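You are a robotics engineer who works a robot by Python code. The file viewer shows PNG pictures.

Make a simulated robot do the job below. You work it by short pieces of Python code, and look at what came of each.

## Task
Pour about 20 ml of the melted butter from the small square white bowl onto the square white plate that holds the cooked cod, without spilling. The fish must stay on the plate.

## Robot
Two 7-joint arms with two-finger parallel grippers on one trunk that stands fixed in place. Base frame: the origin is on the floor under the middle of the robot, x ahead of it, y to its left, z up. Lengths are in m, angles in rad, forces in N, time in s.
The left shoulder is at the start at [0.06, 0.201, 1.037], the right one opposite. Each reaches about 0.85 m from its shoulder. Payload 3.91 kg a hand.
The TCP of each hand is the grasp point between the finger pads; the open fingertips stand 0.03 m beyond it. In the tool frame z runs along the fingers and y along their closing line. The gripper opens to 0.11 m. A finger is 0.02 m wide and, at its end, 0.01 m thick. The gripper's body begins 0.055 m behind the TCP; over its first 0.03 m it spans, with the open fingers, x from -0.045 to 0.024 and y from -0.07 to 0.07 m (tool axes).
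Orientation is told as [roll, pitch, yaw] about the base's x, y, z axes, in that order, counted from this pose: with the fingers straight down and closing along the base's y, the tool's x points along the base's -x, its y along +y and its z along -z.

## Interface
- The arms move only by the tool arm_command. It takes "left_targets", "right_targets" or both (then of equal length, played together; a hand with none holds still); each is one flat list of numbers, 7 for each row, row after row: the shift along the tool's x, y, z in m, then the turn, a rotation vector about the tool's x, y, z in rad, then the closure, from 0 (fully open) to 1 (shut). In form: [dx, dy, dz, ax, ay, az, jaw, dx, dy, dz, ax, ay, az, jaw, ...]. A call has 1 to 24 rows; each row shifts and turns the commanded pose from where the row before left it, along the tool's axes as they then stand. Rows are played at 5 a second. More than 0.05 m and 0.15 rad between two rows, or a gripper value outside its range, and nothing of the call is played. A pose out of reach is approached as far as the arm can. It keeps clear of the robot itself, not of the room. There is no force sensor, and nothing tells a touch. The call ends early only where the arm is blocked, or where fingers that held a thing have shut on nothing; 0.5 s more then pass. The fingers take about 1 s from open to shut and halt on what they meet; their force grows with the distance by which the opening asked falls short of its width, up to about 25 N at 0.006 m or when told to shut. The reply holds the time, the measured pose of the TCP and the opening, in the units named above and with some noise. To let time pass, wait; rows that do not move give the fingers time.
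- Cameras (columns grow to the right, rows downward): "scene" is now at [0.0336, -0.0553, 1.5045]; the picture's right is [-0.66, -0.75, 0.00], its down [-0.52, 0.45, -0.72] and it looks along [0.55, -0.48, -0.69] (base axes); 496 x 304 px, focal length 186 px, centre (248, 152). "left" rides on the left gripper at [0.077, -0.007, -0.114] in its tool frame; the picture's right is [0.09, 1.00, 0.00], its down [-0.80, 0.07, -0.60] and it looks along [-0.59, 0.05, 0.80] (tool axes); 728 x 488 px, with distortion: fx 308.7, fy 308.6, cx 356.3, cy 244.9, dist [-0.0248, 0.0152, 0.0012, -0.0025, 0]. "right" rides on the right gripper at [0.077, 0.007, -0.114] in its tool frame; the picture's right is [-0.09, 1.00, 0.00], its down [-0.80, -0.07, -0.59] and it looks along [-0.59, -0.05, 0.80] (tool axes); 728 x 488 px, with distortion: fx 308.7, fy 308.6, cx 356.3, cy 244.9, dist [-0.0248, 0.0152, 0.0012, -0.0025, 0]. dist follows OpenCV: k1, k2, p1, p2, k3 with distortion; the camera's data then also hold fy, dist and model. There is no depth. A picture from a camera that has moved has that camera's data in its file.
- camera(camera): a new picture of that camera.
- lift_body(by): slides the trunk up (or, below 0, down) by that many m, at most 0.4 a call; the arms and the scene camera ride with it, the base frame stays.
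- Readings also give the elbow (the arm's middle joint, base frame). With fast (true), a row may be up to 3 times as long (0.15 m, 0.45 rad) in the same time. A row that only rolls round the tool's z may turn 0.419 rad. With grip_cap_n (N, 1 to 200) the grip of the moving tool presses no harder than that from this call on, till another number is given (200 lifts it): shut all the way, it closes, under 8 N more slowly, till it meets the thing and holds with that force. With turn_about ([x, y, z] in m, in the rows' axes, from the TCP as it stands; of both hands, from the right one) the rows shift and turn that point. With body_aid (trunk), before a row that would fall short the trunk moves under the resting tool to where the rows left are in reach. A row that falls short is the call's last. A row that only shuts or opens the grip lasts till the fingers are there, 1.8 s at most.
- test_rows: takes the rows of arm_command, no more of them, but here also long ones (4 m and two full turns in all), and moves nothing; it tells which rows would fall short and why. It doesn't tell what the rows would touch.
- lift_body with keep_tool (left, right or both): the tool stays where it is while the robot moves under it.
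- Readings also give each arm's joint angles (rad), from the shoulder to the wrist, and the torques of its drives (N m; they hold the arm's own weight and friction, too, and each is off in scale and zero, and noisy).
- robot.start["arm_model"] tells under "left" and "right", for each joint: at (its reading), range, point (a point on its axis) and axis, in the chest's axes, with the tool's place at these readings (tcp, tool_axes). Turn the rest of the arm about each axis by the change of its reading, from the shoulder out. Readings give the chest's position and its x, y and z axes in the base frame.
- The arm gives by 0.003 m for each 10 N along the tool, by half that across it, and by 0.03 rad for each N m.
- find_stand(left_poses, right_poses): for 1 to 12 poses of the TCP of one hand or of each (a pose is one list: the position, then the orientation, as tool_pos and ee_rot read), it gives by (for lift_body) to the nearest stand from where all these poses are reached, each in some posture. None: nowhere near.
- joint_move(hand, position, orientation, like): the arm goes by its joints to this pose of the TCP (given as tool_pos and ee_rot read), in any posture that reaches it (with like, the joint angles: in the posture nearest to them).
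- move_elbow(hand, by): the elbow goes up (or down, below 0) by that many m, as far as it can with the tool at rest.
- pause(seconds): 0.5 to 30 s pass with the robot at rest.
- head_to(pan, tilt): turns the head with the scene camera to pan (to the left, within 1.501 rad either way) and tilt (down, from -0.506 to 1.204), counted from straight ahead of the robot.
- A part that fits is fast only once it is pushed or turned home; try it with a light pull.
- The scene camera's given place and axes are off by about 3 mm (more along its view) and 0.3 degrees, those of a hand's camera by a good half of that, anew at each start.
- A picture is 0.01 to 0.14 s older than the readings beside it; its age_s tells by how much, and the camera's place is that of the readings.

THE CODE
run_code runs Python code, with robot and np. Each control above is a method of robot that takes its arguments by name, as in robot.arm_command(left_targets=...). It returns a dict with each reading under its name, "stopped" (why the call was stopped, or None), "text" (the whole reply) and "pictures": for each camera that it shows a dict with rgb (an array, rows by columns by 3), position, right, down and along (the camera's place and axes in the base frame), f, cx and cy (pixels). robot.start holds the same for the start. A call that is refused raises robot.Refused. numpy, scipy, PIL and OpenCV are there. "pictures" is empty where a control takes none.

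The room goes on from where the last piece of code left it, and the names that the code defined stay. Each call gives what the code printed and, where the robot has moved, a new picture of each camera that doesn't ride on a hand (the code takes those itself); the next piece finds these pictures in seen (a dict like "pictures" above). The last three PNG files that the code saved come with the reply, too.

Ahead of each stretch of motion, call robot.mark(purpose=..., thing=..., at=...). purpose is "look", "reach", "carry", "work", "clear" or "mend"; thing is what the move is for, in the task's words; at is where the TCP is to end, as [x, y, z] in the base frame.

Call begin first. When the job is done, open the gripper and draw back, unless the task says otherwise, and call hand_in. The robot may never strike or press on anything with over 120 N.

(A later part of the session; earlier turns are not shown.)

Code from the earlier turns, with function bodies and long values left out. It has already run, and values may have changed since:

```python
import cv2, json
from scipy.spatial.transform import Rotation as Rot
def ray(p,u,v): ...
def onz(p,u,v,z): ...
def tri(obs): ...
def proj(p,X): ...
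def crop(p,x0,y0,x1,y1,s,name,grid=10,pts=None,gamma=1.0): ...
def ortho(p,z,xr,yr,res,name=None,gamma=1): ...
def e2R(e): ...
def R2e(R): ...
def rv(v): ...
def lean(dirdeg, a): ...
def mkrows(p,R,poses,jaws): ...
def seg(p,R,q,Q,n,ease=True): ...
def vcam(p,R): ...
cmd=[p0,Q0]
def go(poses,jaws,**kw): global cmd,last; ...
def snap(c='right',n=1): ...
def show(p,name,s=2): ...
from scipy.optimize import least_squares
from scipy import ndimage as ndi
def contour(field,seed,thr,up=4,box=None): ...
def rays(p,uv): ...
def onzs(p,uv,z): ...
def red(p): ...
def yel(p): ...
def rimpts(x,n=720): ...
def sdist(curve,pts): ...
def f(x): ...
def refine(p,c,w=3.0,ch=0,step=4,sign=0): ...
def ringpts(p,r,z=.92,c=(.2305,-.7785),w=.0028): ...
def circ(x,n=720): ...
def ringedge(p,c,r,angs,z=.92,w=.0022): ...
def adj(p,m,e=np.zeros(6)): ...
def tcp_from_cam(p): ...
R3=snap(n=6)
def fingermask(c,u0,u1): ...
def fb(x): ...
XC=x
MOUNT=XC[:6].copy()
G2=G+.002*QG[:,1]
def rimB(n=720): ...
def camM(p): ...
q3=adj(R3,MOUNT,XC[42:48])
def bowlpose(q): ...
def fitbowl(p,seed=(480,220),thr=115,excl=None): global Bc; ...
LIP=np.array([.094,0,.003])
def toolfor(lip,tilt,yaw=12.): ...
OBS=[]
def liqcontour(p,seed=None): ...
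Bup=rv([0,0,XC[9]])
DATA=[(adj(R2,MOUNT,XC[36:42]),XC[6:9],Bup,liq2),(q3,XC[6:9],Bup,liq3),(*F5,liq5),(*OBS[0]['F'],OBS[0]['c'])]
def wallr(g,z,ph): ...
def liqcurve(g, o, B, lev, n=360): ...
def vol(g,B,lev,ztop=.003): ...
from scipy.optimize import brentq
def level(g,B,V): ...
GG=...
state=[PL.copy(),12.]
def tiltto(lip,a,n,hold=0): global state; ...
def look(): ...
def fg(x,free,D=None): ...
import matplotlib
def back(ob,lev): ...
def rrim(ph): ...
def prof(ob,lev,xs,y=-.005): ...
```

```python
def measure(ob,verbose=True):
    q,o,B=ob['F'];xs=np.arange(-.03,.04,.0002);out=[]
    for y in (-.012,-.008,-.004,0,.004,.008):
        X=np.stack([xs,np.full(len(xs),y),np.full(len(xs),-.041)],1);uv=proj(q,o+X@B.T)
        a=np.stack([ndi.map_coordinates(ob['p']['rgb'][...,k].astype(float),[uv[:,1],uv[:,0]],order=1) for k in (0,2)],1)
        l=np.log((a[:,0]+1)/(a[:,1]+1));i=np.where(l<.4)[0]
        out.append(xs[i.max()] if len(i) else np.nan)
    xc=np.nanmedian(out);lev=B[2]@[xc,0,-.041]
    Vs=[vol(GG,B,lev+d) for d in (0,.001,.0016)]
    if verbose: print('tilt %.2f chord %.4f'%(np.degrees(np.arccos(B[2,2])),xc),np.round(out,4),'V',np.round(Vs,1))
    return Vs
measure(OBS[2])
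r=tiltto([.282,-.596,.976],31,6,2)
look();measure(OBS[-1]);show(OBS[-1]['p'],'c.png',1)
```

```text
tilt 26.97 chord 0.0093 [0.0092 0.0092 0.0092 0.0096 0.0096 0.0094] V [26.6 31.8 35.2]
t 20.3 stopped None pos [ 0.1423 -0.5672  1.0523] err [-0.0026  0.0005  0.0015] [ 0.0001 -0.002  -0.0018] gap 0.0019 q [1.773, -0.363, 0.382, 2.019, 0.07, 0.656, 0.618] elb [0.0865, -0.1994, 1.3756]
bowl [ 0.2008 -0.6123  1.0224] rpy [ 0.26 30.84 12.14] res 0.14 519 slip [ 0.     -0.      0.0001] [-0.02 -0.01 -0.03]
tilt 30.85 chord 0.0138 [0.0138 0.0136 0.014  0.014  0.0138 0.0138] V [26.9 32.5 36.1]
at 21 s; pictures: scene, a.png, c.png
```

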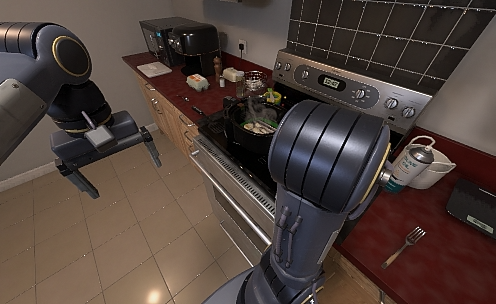

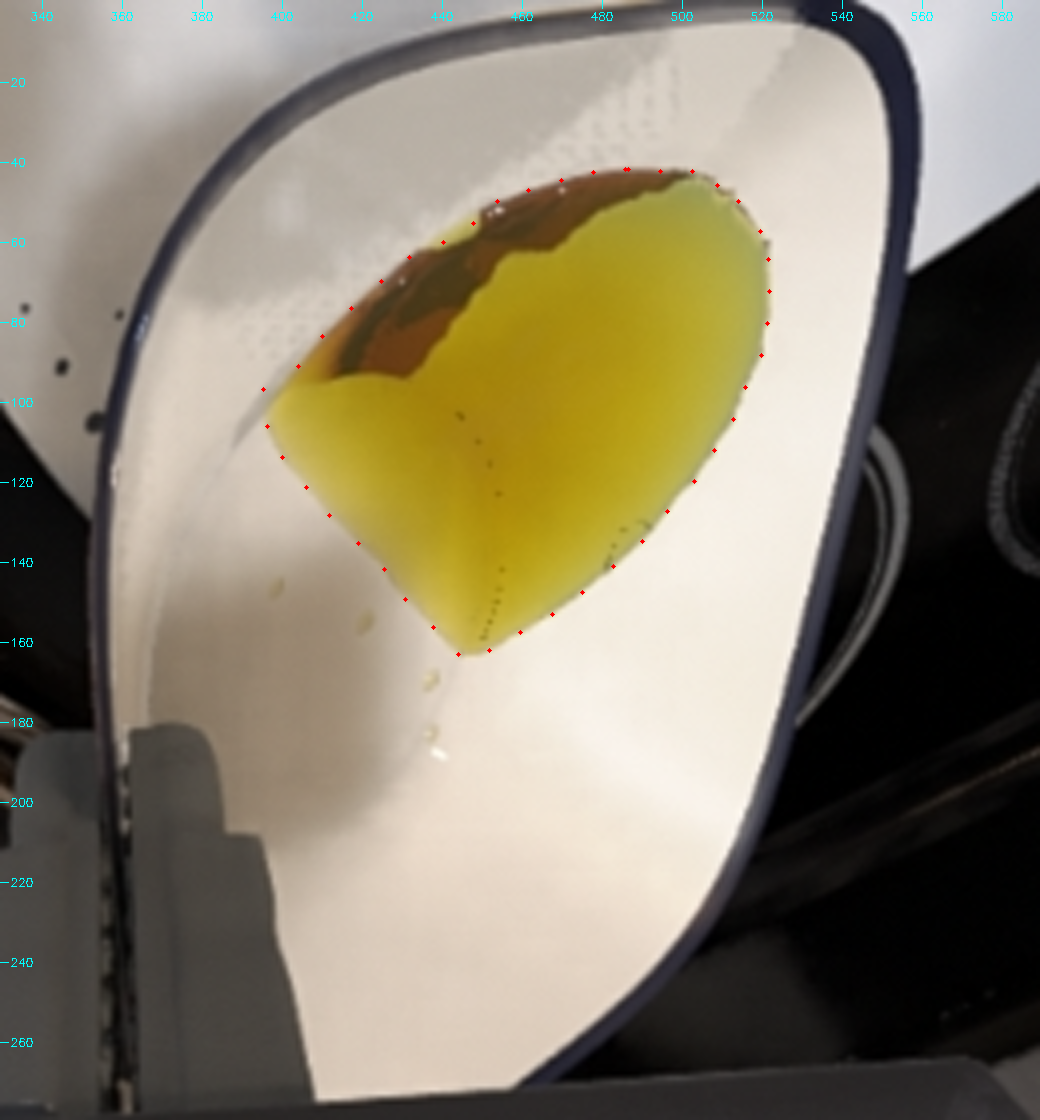

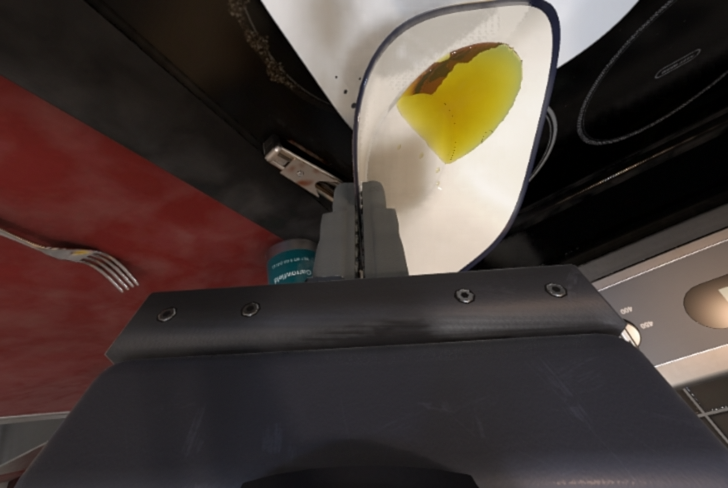

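```python
for k in (2,3):
  ob=OBS[k];q,o,B=ob['F']
  def asym(lev):
    X=back(ob,lev);return np.mean([(lambda y:(y[y>0].mean()+y[y<0].mean())/2)(X[np.abs(X[:,0]-xx)<.003,1]) for xx in (.02,.03,.04,.05,.06)])
  lev=brentq(asym,-.05,-.03);X=back(ob,lev);ph=np.arctan2(X[:,1],X[:,0]);rr=np.hypot(X[:,0],X[:,1])
  print(k,'lev',lev,'chord',X[(np.abs(X[:,1])<.025)&(X[:,0]<.025)].mean(0).round(4))
  W=X@B.T;print('area cm2',cv2.contourArea((W[:,:2]*100).astype('f4')))
  for a in range(-60,61,10):
    i=np.abs(ph-np.radians(a)+(rr<.041)*9).argmin();t=(X[i,2]+.041)/.041
    print(k,a,'z %.4f r %.4f  lin %.4f cone %.4f insc %.4f'%(X[i,2],rr[i],.0395+t*(rrim(ph[i])-.0395),wallr(GG,X[i,2],0),.0405+.885*(X[i,2]+.041)))
GI=np.array([-.041,.0405,.885,0,0])
for k,xc in ((2,.0093),(3,.0138)):
    B=OBS[k]['F'][2];print([round(vol(GI,B,B[2]@[xc,0,-.041]+d),1) for d in (0,.001,.0016,.002)])
for a in range(30,50,2):
    B=Rot.from_euler('y',a,degrees=True).as_matrix();print(a,[round(vol(GI,B,B[2]@[wallr(GI,.003,0),0,.003]+d),1) for d in (0,.0016)],end='; ')
```

```text
2 lev -0.0404913166756878 chord [ 0.0088  0.0016 -0.0409]
area cm2 46.54348242272585
2 -60 z -0.0326 r 0.0490  lin 0.0476 cone 0.0483 insc 0.0480
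2 -50 z -0.0277 r 0.0534  lin 0.0517 cone 0.0533 insc 0.0523
2 -40 z -0.0220 r 0.0592  lin 0.0569 cone 0.0592 insc 0.0573
2 -30 z -0.0177 r 0.0626  lin 0.0620 cone 0.0638 insc 0.0612
2 -20 z -0.0142 r 0.0651  lin 0.0683 cone 0.0674 insc 0.0643
2 -10 z -0.0120 r 0.0666  lin 0.0743 cone 0.0697 insc 0.0662
2 0 z -0.0112 r 0.0673  lin 0.0769 cone 0.0705 insc 0.0668
2 10 z -0.0121 r 0.0667  lin 0.0742 cone 0.0696 insc 0.0661
2 20 z -0.0146 r 0.0648  lin 0.0679 cone 0.0669 insc 0.0638
2 30 z -0.0183 r 0.0622  lin 0.0615 cone 0.0632 insc 0.0606
2 40 z -0.0230 r 0.0585  lin 0.0560 cone 0.0582 insc 0.0564
2 50 z -0.0284 r 0.0534  lin 0.0510 cone 0.0526 insc 0.0517
2 60 z -0.0334 r 0.0483  lin 0.0468 cone 0.0474 insc 0.0472
3 lev -0.0420465022162086 chord [ 0.0135  0.0016 -0.0409]
area cm2 46.8163563055482
3 -60 z -0.0351 r 0.0461  lin 0.0452 cone 0.0456 insc 0.0457
3 -50 z -0.0283 r 0.0535  lin 0.0511 cone 0.0527 insc 0.0518
3 -40 z -0.0213 r 0.0602  lin 0.0576 cone 0.0600 insc 0.0580
3 -30 z -0.0153 r 0.0648  lin 0.0643 cone 0.0662 insc 0.0632
3 -20 z -0.0106 r 0.0682  lin 0.0721 cone 0.0711 insc 0.0674
3 -10 z -0.0071 r 0.0712  lin 0.0802 cone 0.0748 insc 0.0705
3 0 z -0.0059 r 0.0722  lin 0.0836 cone 0.0761 insc 0.0716
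3 10 z -0.0071 r 0.0713  lin 0.0801 cone 0.0747 insc 0.0705
3 20 z -0.0109 r 0.0682  lin 0.0719 cone 0.0709 insc 0.0672
3 30 z -0.0157 r 0.0646  lin 0.0639 cone 0.0658 insc 0.0629
3 40 z -0.0222 r 0.0588  lin 0.0567 cone 0.0591 insc 0.0571
3 50 z -0.0288 r 0.0531  lin 0.0507 cone 0.0522 insc 0.0513
3 60 z -0.0352 r 0.0464  lin 0.0450 cone 0.0455 insc 0.0456
[np.float64(24.2), np.float64(28.7), np.float64(31.7), np.float64(33.7)]
[np.float64(23.1), np.float64(27.6), np.float64(30.5), np.float64(32.6)]
30 [np.float64(49.5), np.float64(60.7)]; 32 [np.float64(39.0), np.float64(49.0)]; 34 [np.float64(30.2), np.float64(39.1)]; 36 [np.float64(22.7), np.float64(30.7)]; 38 [np.float64(16.6), np.float64(23.5)]; 40 [np.float64(11.4), np.float64(17.5)]; 42 [np.float64(7.3), np.float64(12.5)]; 44 [np.float64(4.0), np.float64(8.3)]; 46 [np.float64(1.6), np.float64(5.0)]; 48 [np.float64(0.1), np.float64(2.5)];
at 21 s; pictures: none, as the robot has not moved
```

```python
DA=DATA[:4];DP=[(*OBS[k]['F'],OBS[k]['c']) for k in (2,3)]
def fg2(x):
    g=np.r_[x[:4],0];res=[]
    for q,o,B,c in DA: res.append(sdist(proj(q,liqcurve(g,o,B,level(g,B,x[4]))),c)+XC[23])
    for i,(q,o,B,c) in enumerate(DP): res.append(.5*sdist(proj(q,liqcurve(g,o,B,level(g,B,x[5+i]))),c))
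    return np.concatenate(res)
s=least_squares(fg2,[-.041,.04,1.08,-4.5,36,28,28],x_scale=[.001,.001,.05,1,1,1,1],loss='soft_l1',f_scale=.5,max_nfev=30);print(s.x.round(4),np.median(abs(s.fun)),np.percentile(abs(s.fun),90))
GK=GG.copy();GG=np.r_[s.x[:4],0,s.x[4]]
for k in (2,3): measure(OBS[k])
for a in range(30,50,1):
    B=Rot.from_euler('y',a,degrees=True).as_matrix();print(a,[float(round(vol(GG,B,B[2]@[wallr(GG,.003,0),0,.003]+d),1)) for d in (0,.0016)],end='; ')
```

```text
[-0.041   0.0388  1.2021 -7.7396 37.1689 26.1478 26.7865] 0.32900892479124244 1.0475700526767675
tilt 26.97 chord 0.0093 [0.0092 0.0092 0.0092 0.0096 0.0096 0.0094] V [25.6 30.4 33.4]
tilt 30.85 chord 0.0138 [0.0138 0.0136 0.014  0.014  0.0138 0.0138] V [24.8 29.4 32.5]
30 [61.0, 73.1]; 31 [55.2, 66.7]; 32 [49.9, 60.8]; 33 [44.9, 55.3]; 34 [40.3, 50.2]; 35 [36.1, 45.5]; 36 [32.2, 41.1]; 37 [28.6, 37.0]; 38 [25.3, 33.3]; 39 [22.2, 29.8]; 40 [19.4, 26.5]; 41 [16.8, 23.5]; 42 [14.4, 20.8]; 43 [12.2, 18.2]; 44 [10.2, 15.9]; 45 [8.4, 13.7]; 46 [6.8, 11.7]; 47 [5.3, 9.9]; 48 [4.1, 8.3]; 49 [3.0, 6.8];
at 21 s; pictures: none, as the robot has not moved
```

```python
GG=np.array([-.041,.0395,1.12,-5.2,0,37.2])
for k in (2,3): measure(OBS[k])
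r=tiltto([.283,-.596,.972],37,8,2)
look();measure(OBS[-1]);show(OBS[-1]['p'],'c.png',1)
```

```text
tilt 26.97 chord 0.0093 [0.0092 0.0092 0.0092 0.0096 0.0096 0.0094] V [26.  30.9 34. ]
tilt 30.85 chord 0.0138 [0.0138 0.0136 0.014  0.014  0.0138 0.0138] V [25.3 30.1 33.2]
t 22.6 stopped None pos [ 0.1518 -0.5662  1.0596] err [-0.0024 -0.0002 -0.0002] [-0.0037  0.0014  0.002 ] gap 0.0019 q [1.868, -0.391, 0.538, 2.0, -0.066, 0.684, 0.754] elb [0.0987, -0.1952, 1.3725]
bowl [ 0.2064 -0.6121  1.0257] rpy [ 0.16 36.95 12.32] res 0.13 478 slip [ 0. -0.  0.] [-0.02  0.    0.02]
tilt 36.96 chord 0.0199 [0.02   0.02   0.02   0.0196 0.0198 0.0198] V [25.2 30.2 33.3]
at 23 s; pictures: scene, a.png, c.png
```

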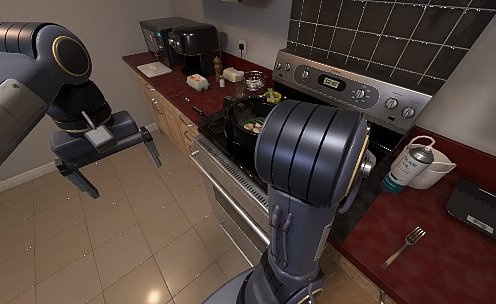

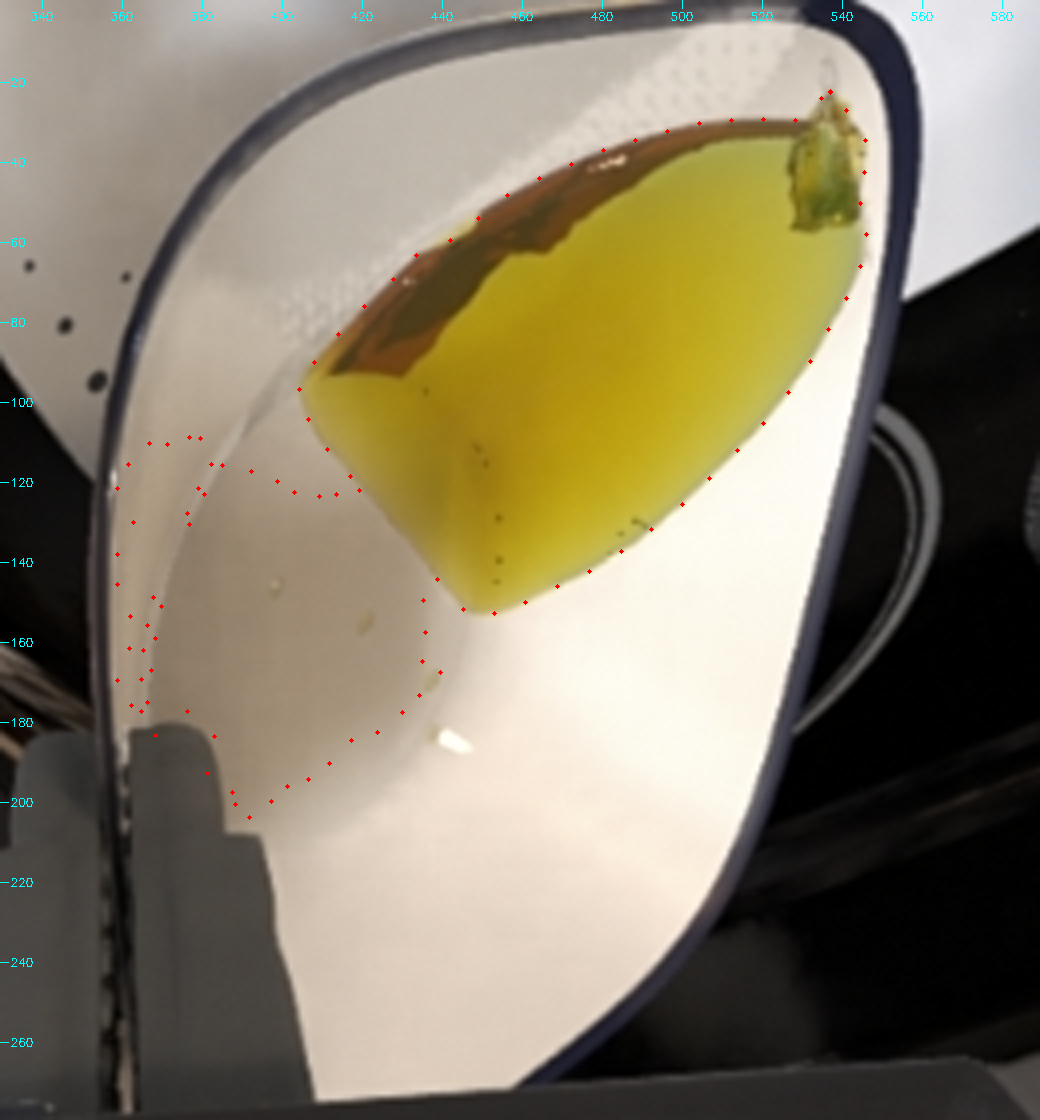

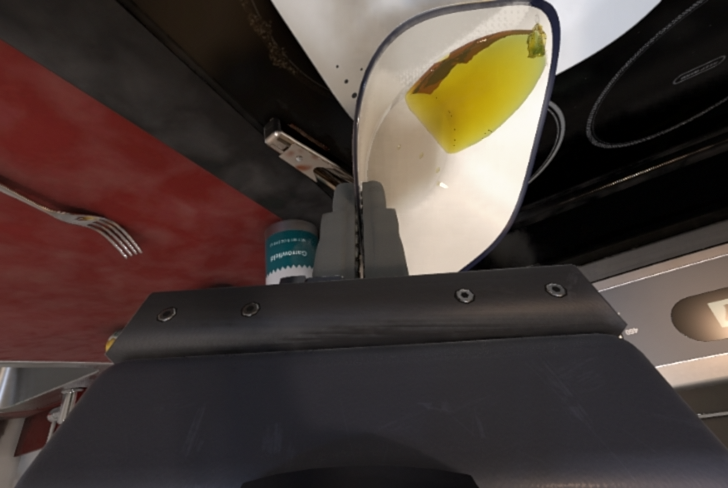

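```python
def quick(save=None):
    r=robot.camera(camera='right');p=r['pictures']['right'];q=adj(p,MOUNT);ob=dict(p=p,F=(q,*bowlpose(q)));print(r.get('clock'),end=' ');ob['V']=measure(ob);OBS.append(ob)
    if save: crop(p,330,0,590,280,4,save,20)
    return ob
ob=quick('b.png')
if ob['V'][0]>20:
    r=tiltto([.283,-.596,.970],40,5,5)
    quick('a.png')
for a in range(33,50,1):
    B=Rot.from_euler('y',a,degrees=True).as_matrix();print(a,[float(round(vol(GG,B,B[2]@[wallr(GG,.003,0),0,.003]+d),1)) for d in (0,.0016)],end='; ')
```

```text
None tilt 36.97 chord 0.0198 [0.02   0.02   0.0198 0.0196 0.0196 0.0198] V [25.5 30.5 33.7]
t 25.0 stopped None pos [ 0.1573 -0.5639  1.0661] err [-0.0016  0.0011  0.0021] [ 0.0011  0.0011 -0.0012] gap 0.0019 q [1.913, -0.407, 0.611, 1.981, -0.124, 0.719, 0.812] elb [0.1038, -0.1907, 1.3705]
None tilt 40.00 chord 0.0243 [0.0246 0.0246 0.024  0.024  0.0242 0.0244] V [20.6 25.1 28. ]
33 [39.8, 49.8]; 34 [35.3, 44.8]; 35 [31.3, 40.2]; 36 [27.5, 36.0]; 37 [24.1, 32.1]; 38 [20.9, 28.5]; 39 [18.0, 25.1]; 40 [15.3, 22.0]; 41 [12.9, 19.2]; 42 [10.7, 16.6]; 43 [8.7, 14.2]; 44 [6.9, 12.0]; 45 [5.3, 10.0]; 46 [3.9, 8.3]; 47 [2.7, 6.6]; 48 [1.8, 5.2]; 49 [1.0, 4.0];
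at 26 s; pictures: scene, b.png, a.png
```

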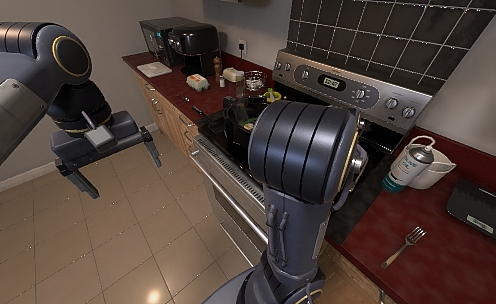

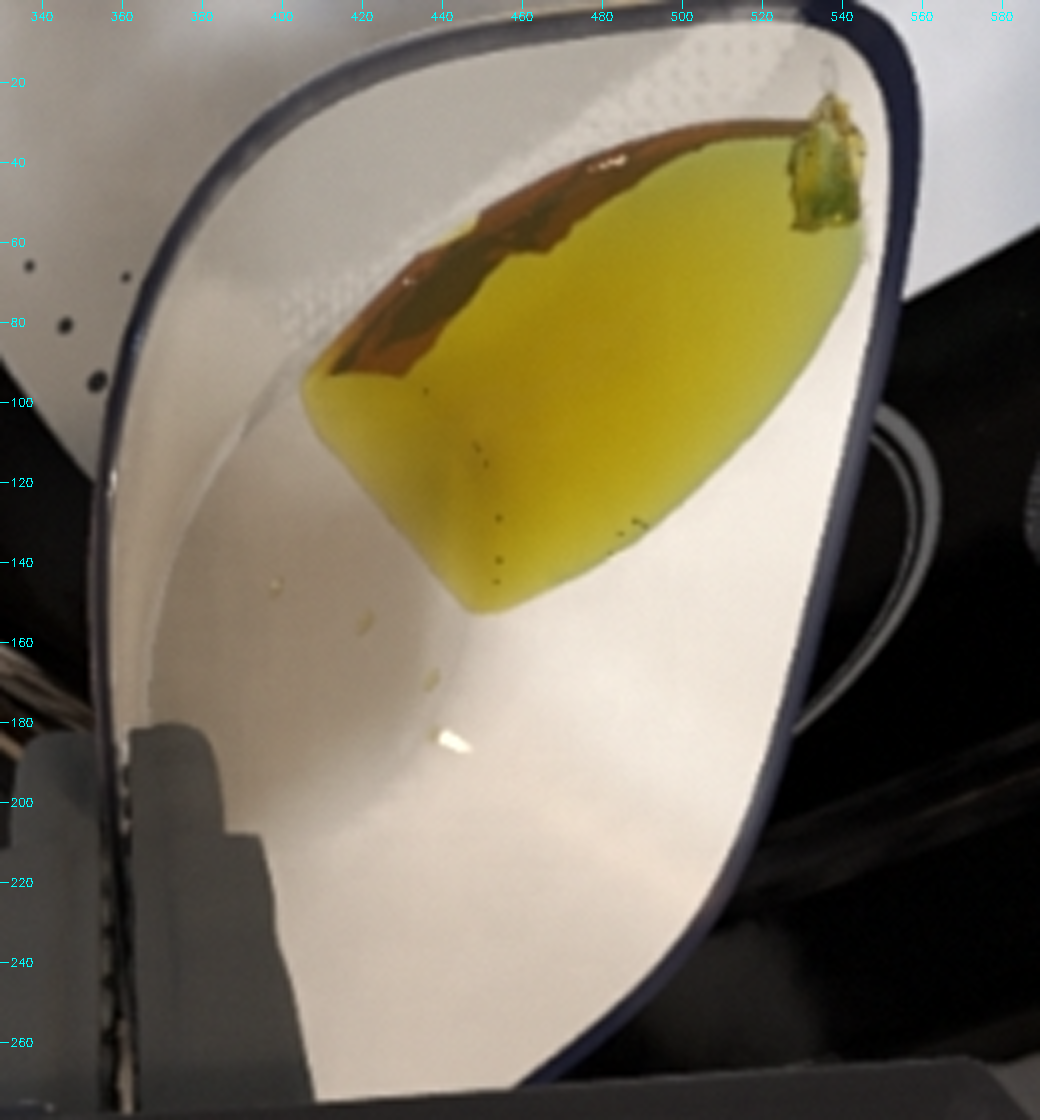

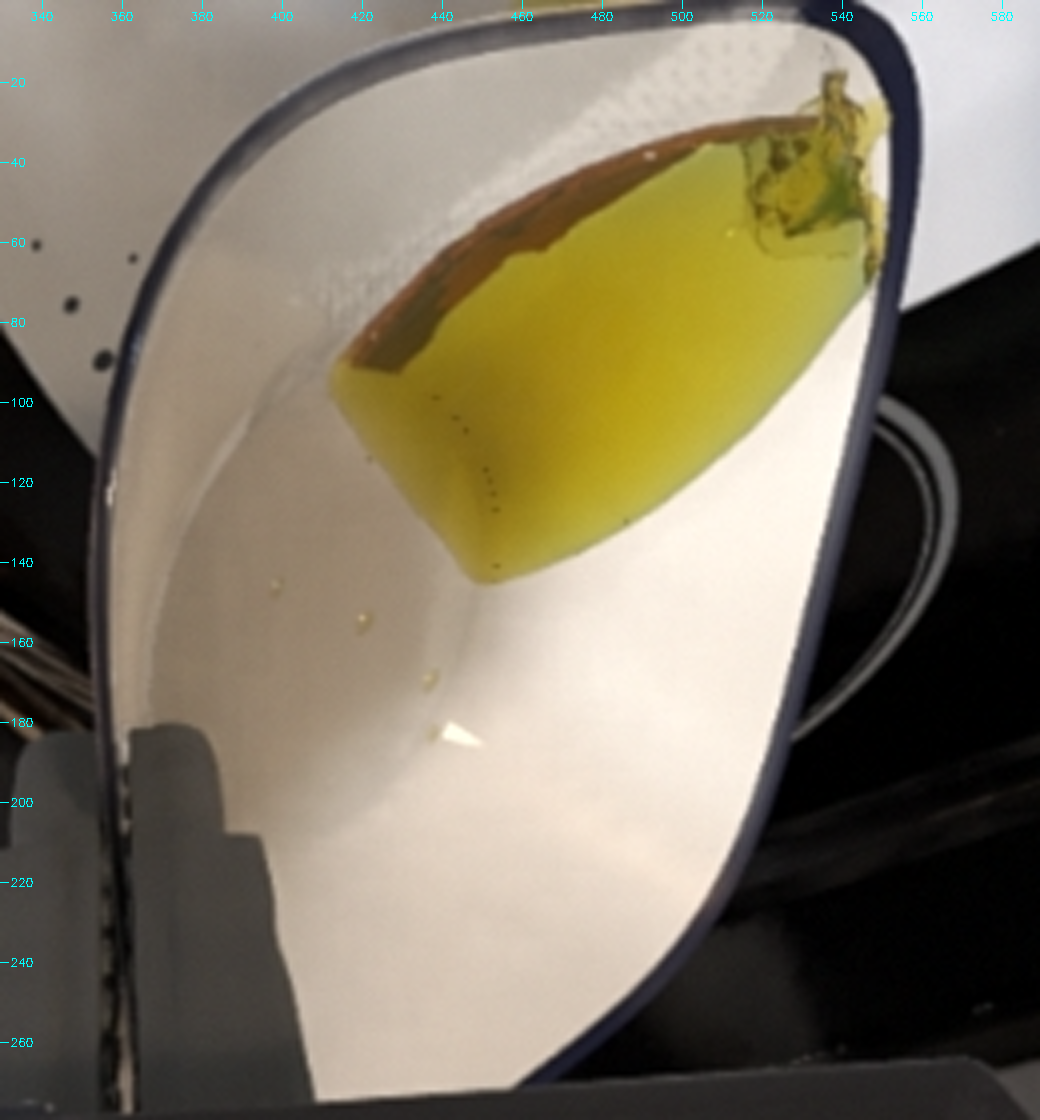

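```python
r=tiltto([.283,-.596,.969],44,6,2)
for it in range(14):
    ob=quick();V=ob['V'][0]
    if not V>10.6: break
    a=min(state[1]+(.5 if V>12 else .25),46.5)
    r=tiltto(state[0],a,2)
obl=ob
r=tiltto([.283,-.596,.978],28,6,3)
crop(obl['p'],330,0,590,280,4,'b.png',20)
ob=quick('a.png');show(ob['p'],'c.png',1)
```

```text
t 31.5 stopped None pos [ 0.1634 -0.5637  1.0714] err [-0.0022 -0.0001  0.0007] [ 0.0038 -0.0044 -0.0012] gap 0.0019 q [1.918, -0.408, 0.674, 1.96, -0.234, 0.763, 0.916] elb [0.1073, -0.19, 1.3707]
None tilt 43.87 chord 0.0298 [0.0304 0.03   0.0298 0.0298 0.0298 0.0298] V [14.4 18.3 20.8]
t 32.8 stopped None pos [ 0.164  -0.5642  1.0715] err [-0.0025 -0.0008 -0.0002] [ 0.0021 -0.001   0.0014] gap 0.0019 q [1.929, -0.41, 0.688, 1.958, -0.246, 0.766, 0.925] elb [0.1059, -0.1905, 1.3714]
None tilt 44.36 chord 0.0316 [0.0318 0.0316 0.0316 0.0316 0.0318 0.0316] V [10.9 14.5 16.8]
t 34.4 stopped None pos [ 0.1636 -0.5619  1.0722] err [-0.0033  0.0014  0.    ] [ 0.0019  0.0047 -0.0016] gap 0.0019 q [1.932, -0.414, 0.695, 1.957, -0.253, 0.771, 0.93] elb [0.1085, -0.1877, 1.3725]
None tilt 44.85 chord 0.0328 [0.0328 0.0328 0.0328 0.0328 0.0326 0.0326] V [ 9.  12.3 14.5]
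t 37.0 stopped None pos [ 0.139  -0.5668  1.046 ] err [-0.0032  0.0017 -0.    ] [-0.0037  0.0024 -0.0028] gap 0.0019 q [1.663, -0.339, 0.271, 2.033, 0.087, 0.63, 0.597] elb [0.0707, -0.2026, 1.3775]
None tilt 28.25 chord 0.0230 [0.0232 0.0228 0.023  0.0232 0.023  0.023 ] V [ 6.7  9.  10.6]
at 38 s; pictures: scene, b.png, a.png, c.png
```

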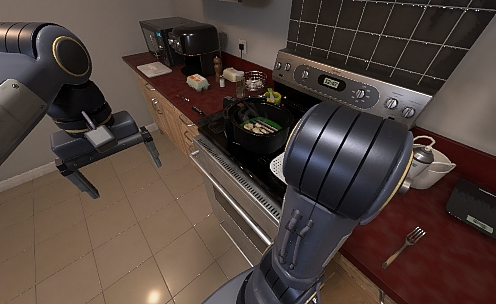

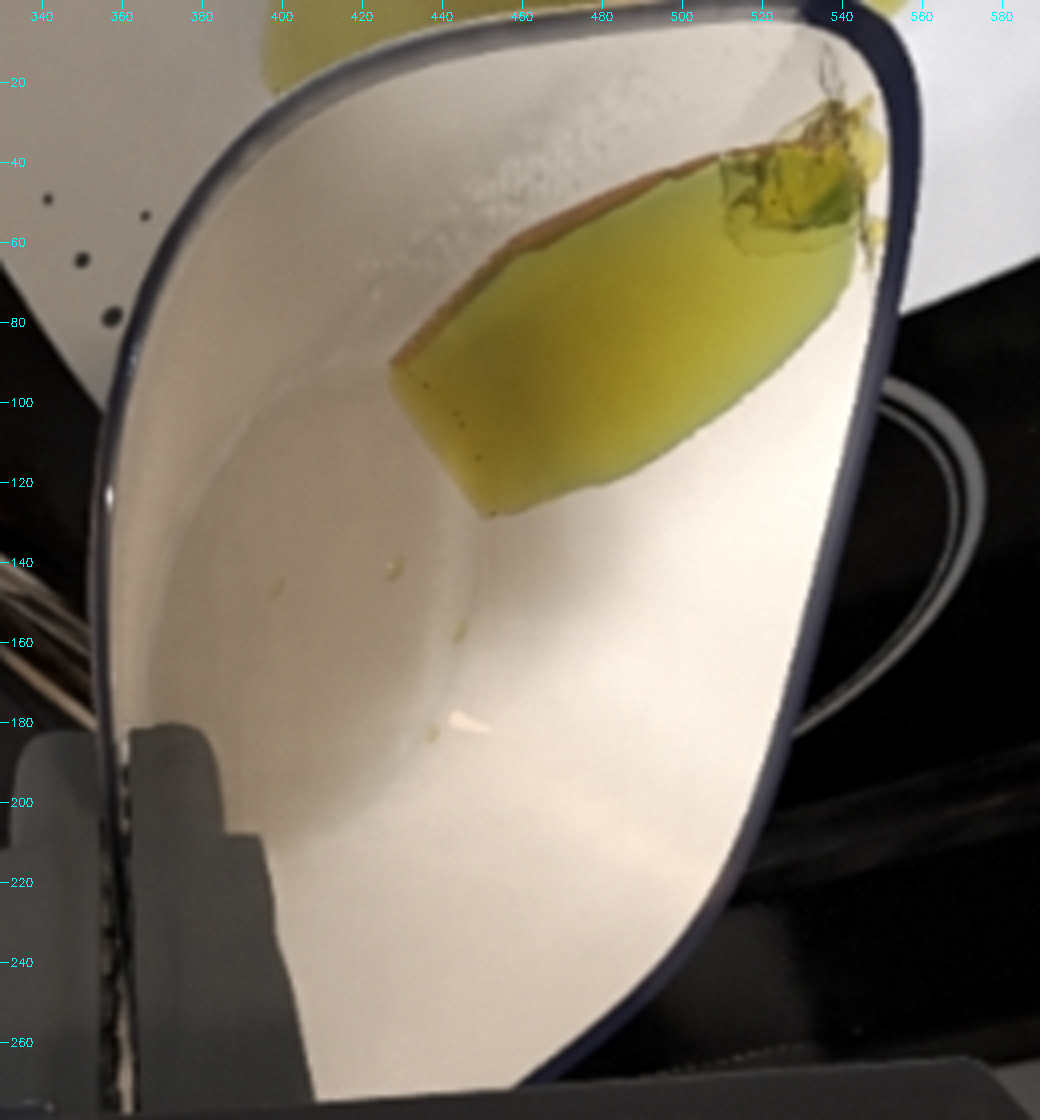

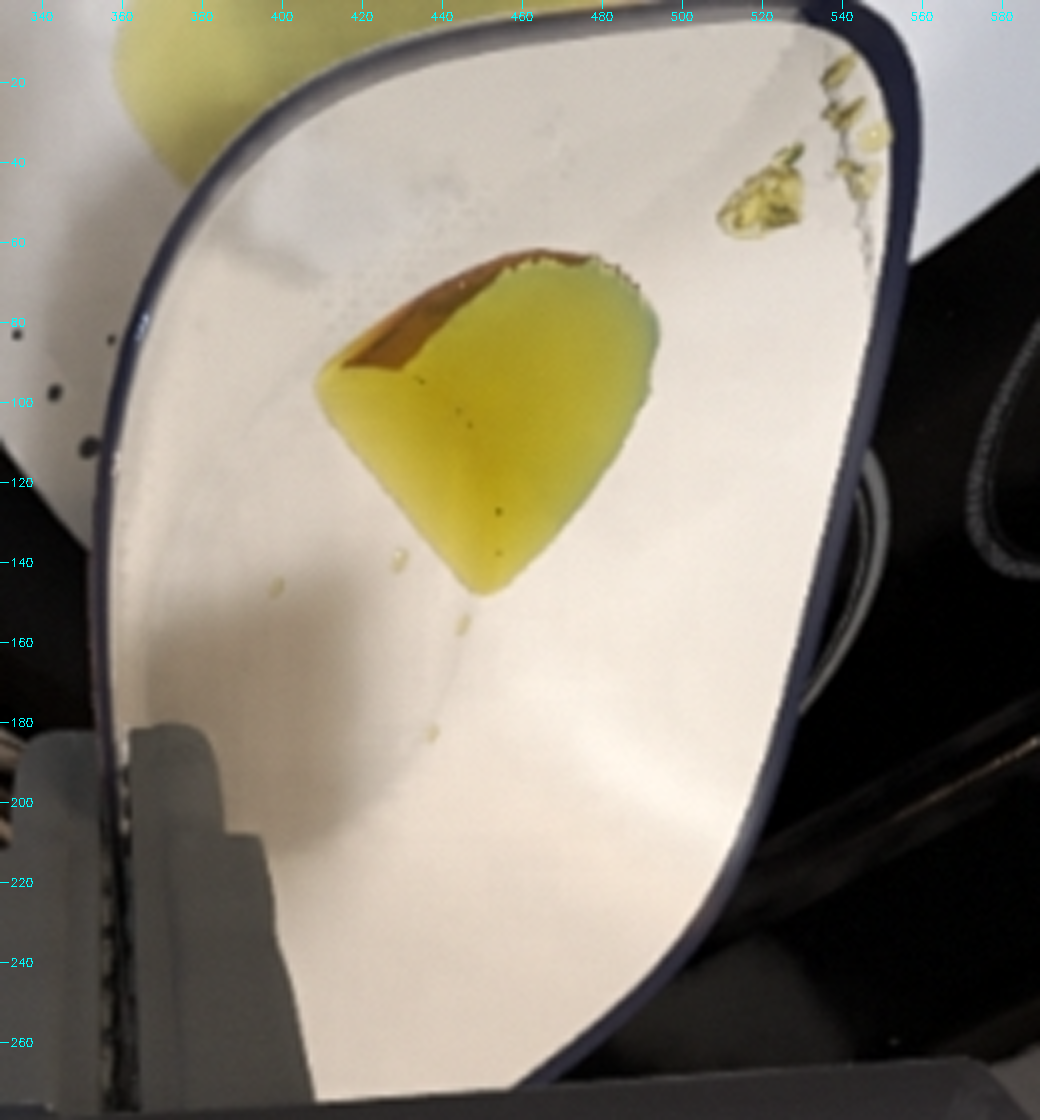

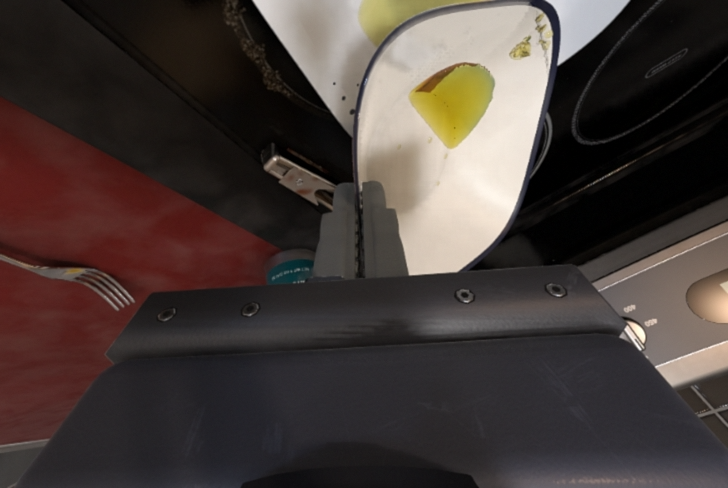

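```python
r=tiltto([.281,-.598,1.002],12,7,2)
try:
    look()
except Exception as e: print(e)
measure(OBS[-1]);show(OBS[-1]['p'],'c.png',1)
```

```text
t 44.1 stopped None pos [ 0.1229 -0.5734  1.0319] err [-0.004  -0.      0.0009] [-0.0011  0.0034  0.0011] gap 0.0019 q [1.428, -0.269, -0.141, 2.047, 0.536, 0.675, 0.145] elb [0.0476, -0.2274, 1.3745]
bowl [ 0.1882 -0.6142  1.0177] rpy [ 0.15 12.27 12.48] res 0.15 542 slip [-0.      0.     -0.0001] [0.09 0.   0.05]
tilt 12.32 chord 0.0097 [0.0098 0.0098 0.0096 0.0096 0.0096 0.01  ] V [ 6.2  8.9 10.8]
at 46 s; pictures: scene, a.png, c.png
```

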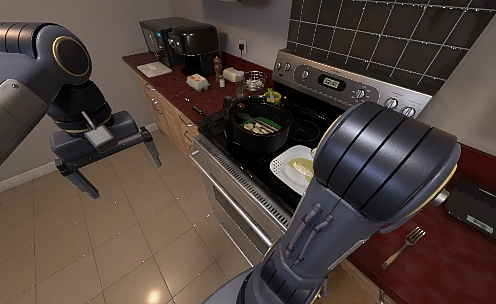

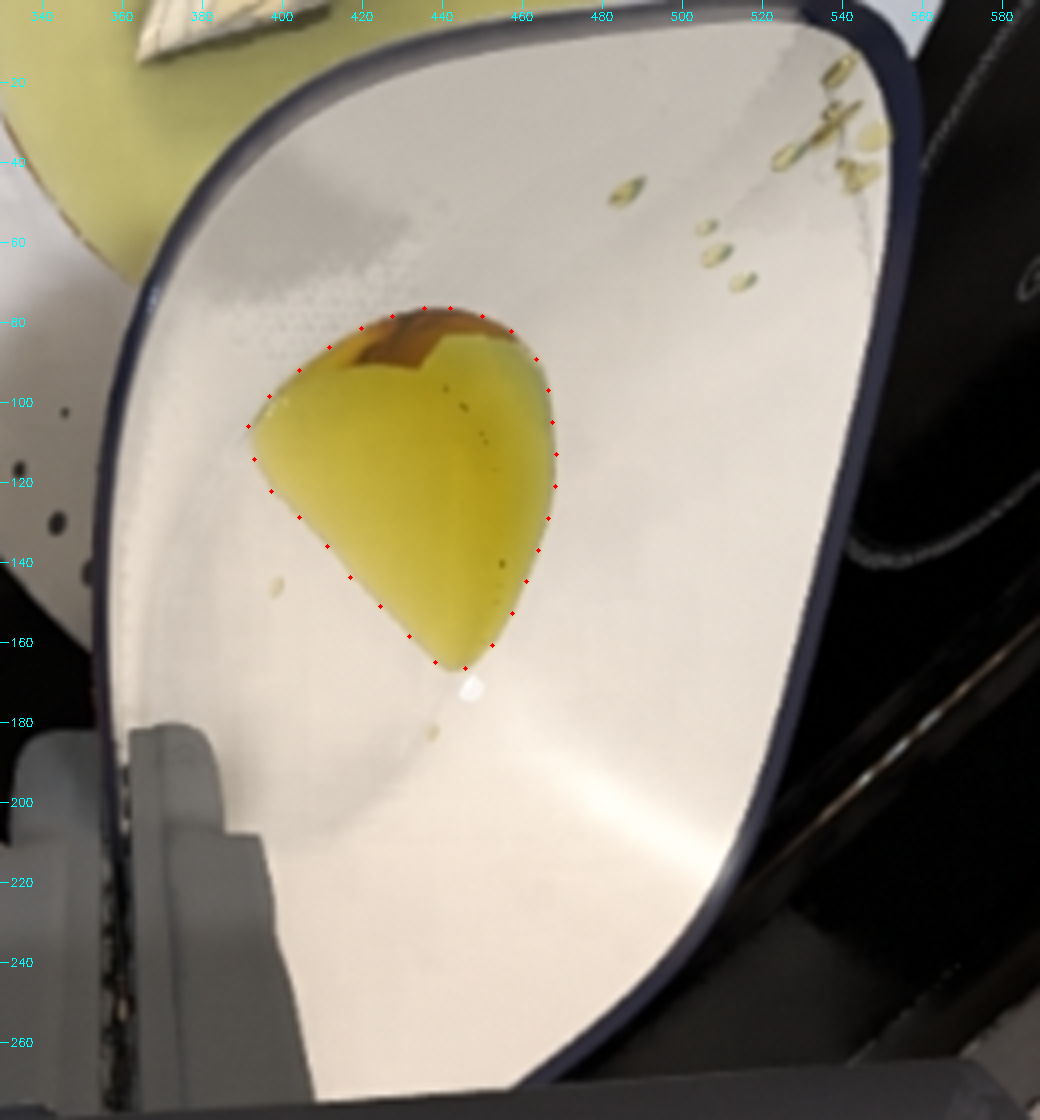

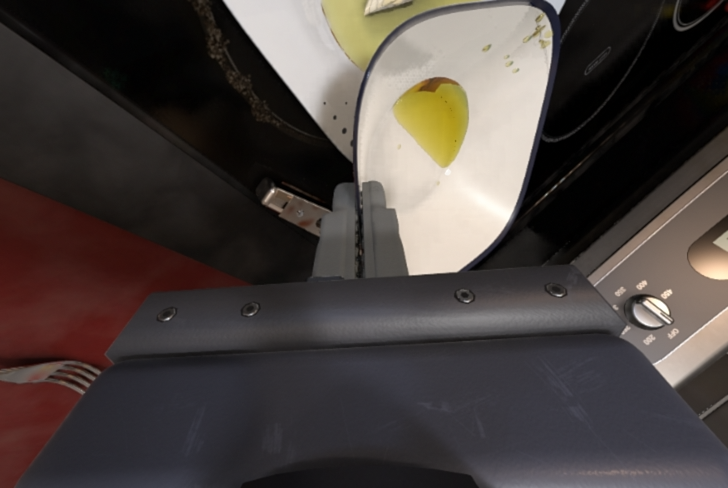

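```python
def toolo(o,tilt,yaw=12.):
    B=Rot.from_euler('xyz',[0,tilt,yaw],degrees=True).as_matrix();return toolfor(o+B@LIP,tilt,yaw)
B=Rot.from_euler('xyz',[0,12,12],degrees=True).as_matrix()
C=np.array([state[0]-B@LIP,[.27,-.70,1.03],[.297,-.84,1.035],[.3015,-.852,.9603]])
t=np.arange(1,23)/22;t=t*t*(3-2*t)
def bez(C,s): return (1-s)**3*C[0]+3*s*(1-s)**2*C[1]+3*s*s*(1-s)*C[2]+s**3*C[3]
poses=[toolo(bez(C,s),12*max(0,1-s/.5)**2) for s in t]
print(robot.test_rows(right_targets=mkrows(cmd[0],cmd[1],poses,1))['text'],poses[-1][0],G2)
robot.mark(purpose='carry',thing='small square white bowl, back to its place',at=[float(v) for v in poses[-1][0]])
r=go(poses,1);print(r['right_joint torques'])
try: look()
except Exception as e: print(e)
show(OBS[-1]['p'],'c.png',1)
```

```text
every row is in reach [ 0.23657484 -0.80840959  0.96139415] [ 0.23523901 -0.80927315  0.96033106]
t 50.6 stopped None pos [ 0.2332 -0.808   0.9628] err [-0.0034  0.0004  0.0014] [-0.0011 -0.0004  0.0035] gap 0.0019 q [1.356, 0.517, -0.126, 1.15, 0.752, 0.806, 0.253] elb [0.095, -0.4559, 1.2573]
[-0.62, -17.99, 0.9, -6.82, 0.84, -0.31, -0.05]
bowl [ 0.3011 -0.849   0.9594] rpy [-0.06 -0.05 12.43] res 0.14 538 slip [ 0.0001 -0.0001  0.0002] [-0.09 -0.06 -0.11]
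at 53 s; pictures: scene, a.png, c.png
```

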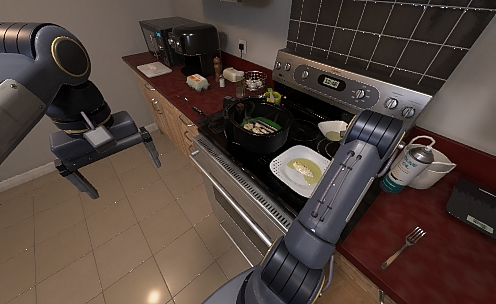

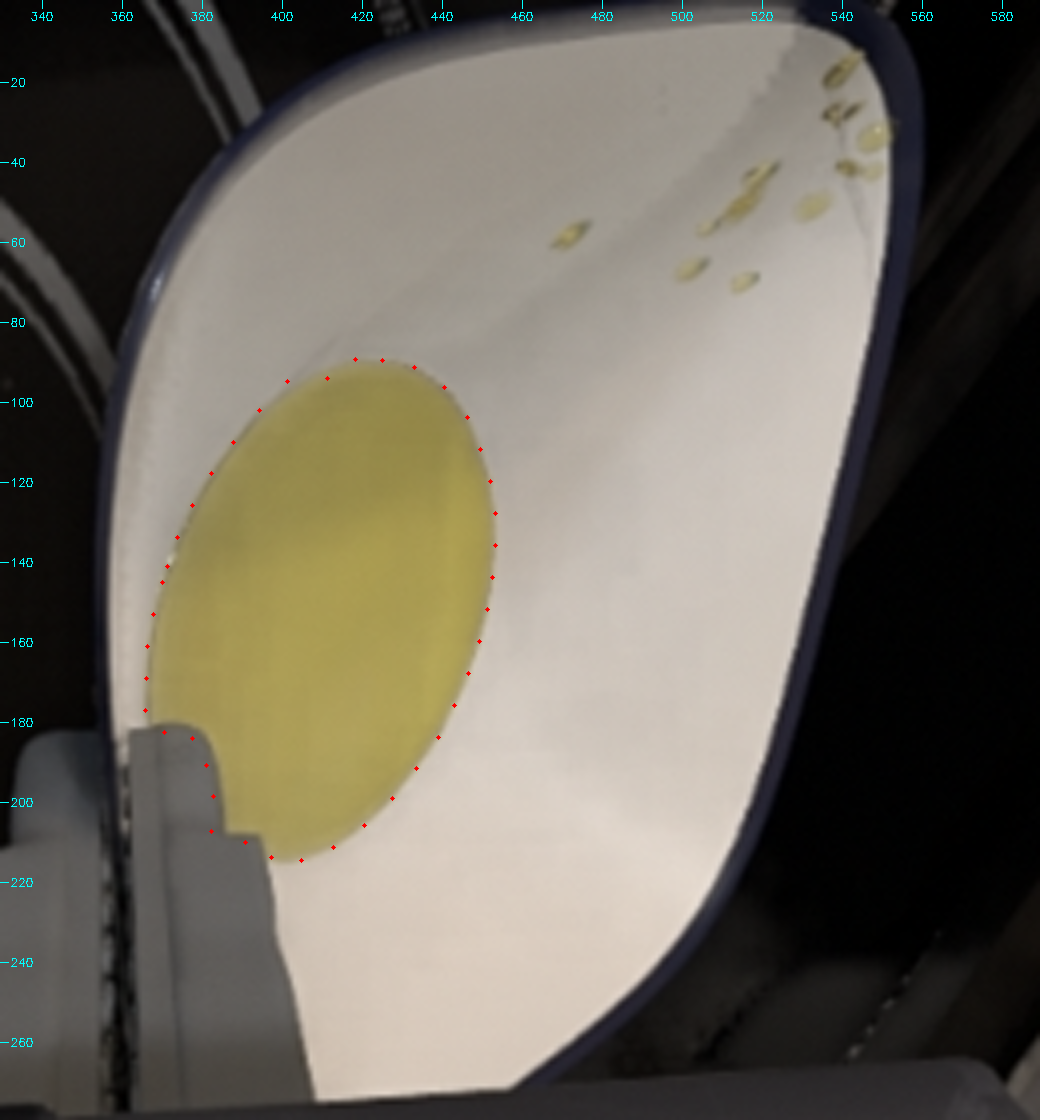

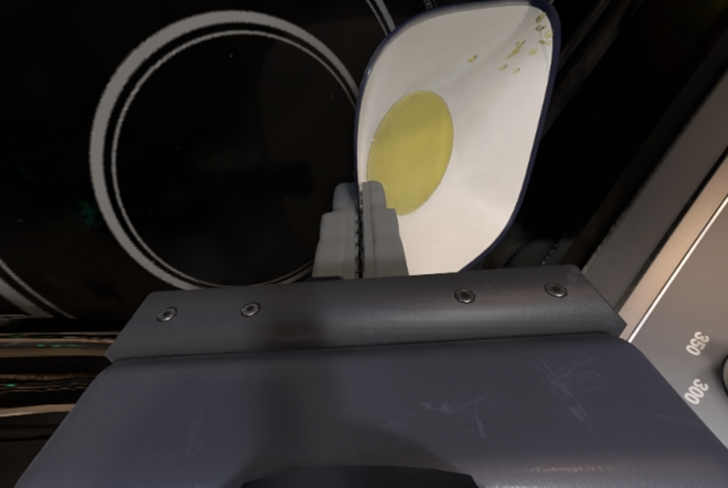

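```python
E=np.array([.25,-.50,1.18]);QE=lean(-60,8)@e2R([0,0,np.radians(-95)])
robot.mark(purpose='clear',thing='small square white bowl',at=[float(v) for v in E])
p,R=cmd
C=np.array([p,p-.085*R[:,2],[.21,-.74,1.17],E])
t=np.arange(1,20)/19;t=t*t*(3-2*t);w=Rot.from_matrix(R.T@QE).as_rotvec()
def sm(s): s=np.clip(s,0,1);return s*s*(3-2*s)
poses=[(p,R)]*3+[(bez(C,s),R@rv(w*sm((s-.15)/.85))) for s in t]
jw=[.8]*3+[float(.8*(1-sm((s-.25)/.5))) for s in t]
rows=mkrows(p,R,poses,jw);print(np.linalg.norm(np.array(rows).reshape(-1,7)[:,:3],axis=1).max())
print(np.array([R.T@(a-p) for a,b in poses[3:11]]).round(4))
print(robot.test_rows(right_targets=rows)['text'])
r=go(poses,jw)
RE=snap(n=4);SE=snap('scene',4)
crop(RE,0,0,728,330,2,'a.png',50,gamma=.7);show(SE,'b.png',3)
ortho(adj(RE,MOUNT),.922,(.08,.44),(-.76,-.38),.0004,'c.png',.7)
```

```text
0.03456380947395432
[[ 0.      0.     -0.0021]
 [ 0.0001  0.0002 -0.008 ]
 [ 0.0006  0.001  -0.0174]
 [ 0.0019  0.0029 -0.0302]
 [ 0.0045  0.0061 -0.046 ]
 [ 0.009   0.0107 -0.0643]
 [ 0.0161  0.0166 -0.0847]
 [ 0.0264  0.0231 -0.1066]]
every row is in reach
t 57.7 stopped None pos [ 0.2466 -0.4991  1.1822] err [-0.0034  0.0009  0.0022] [ 0.0012 -0.0007 -0.0043] gap 0.1098 q [0.864, -0.239, 0.134, 1.508, -0.265, 1.497, 0.892] elb [0.0096, -0.2567, 1.3686]
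at 58 s; pictures: scene, a.png, b.png, c.png
```

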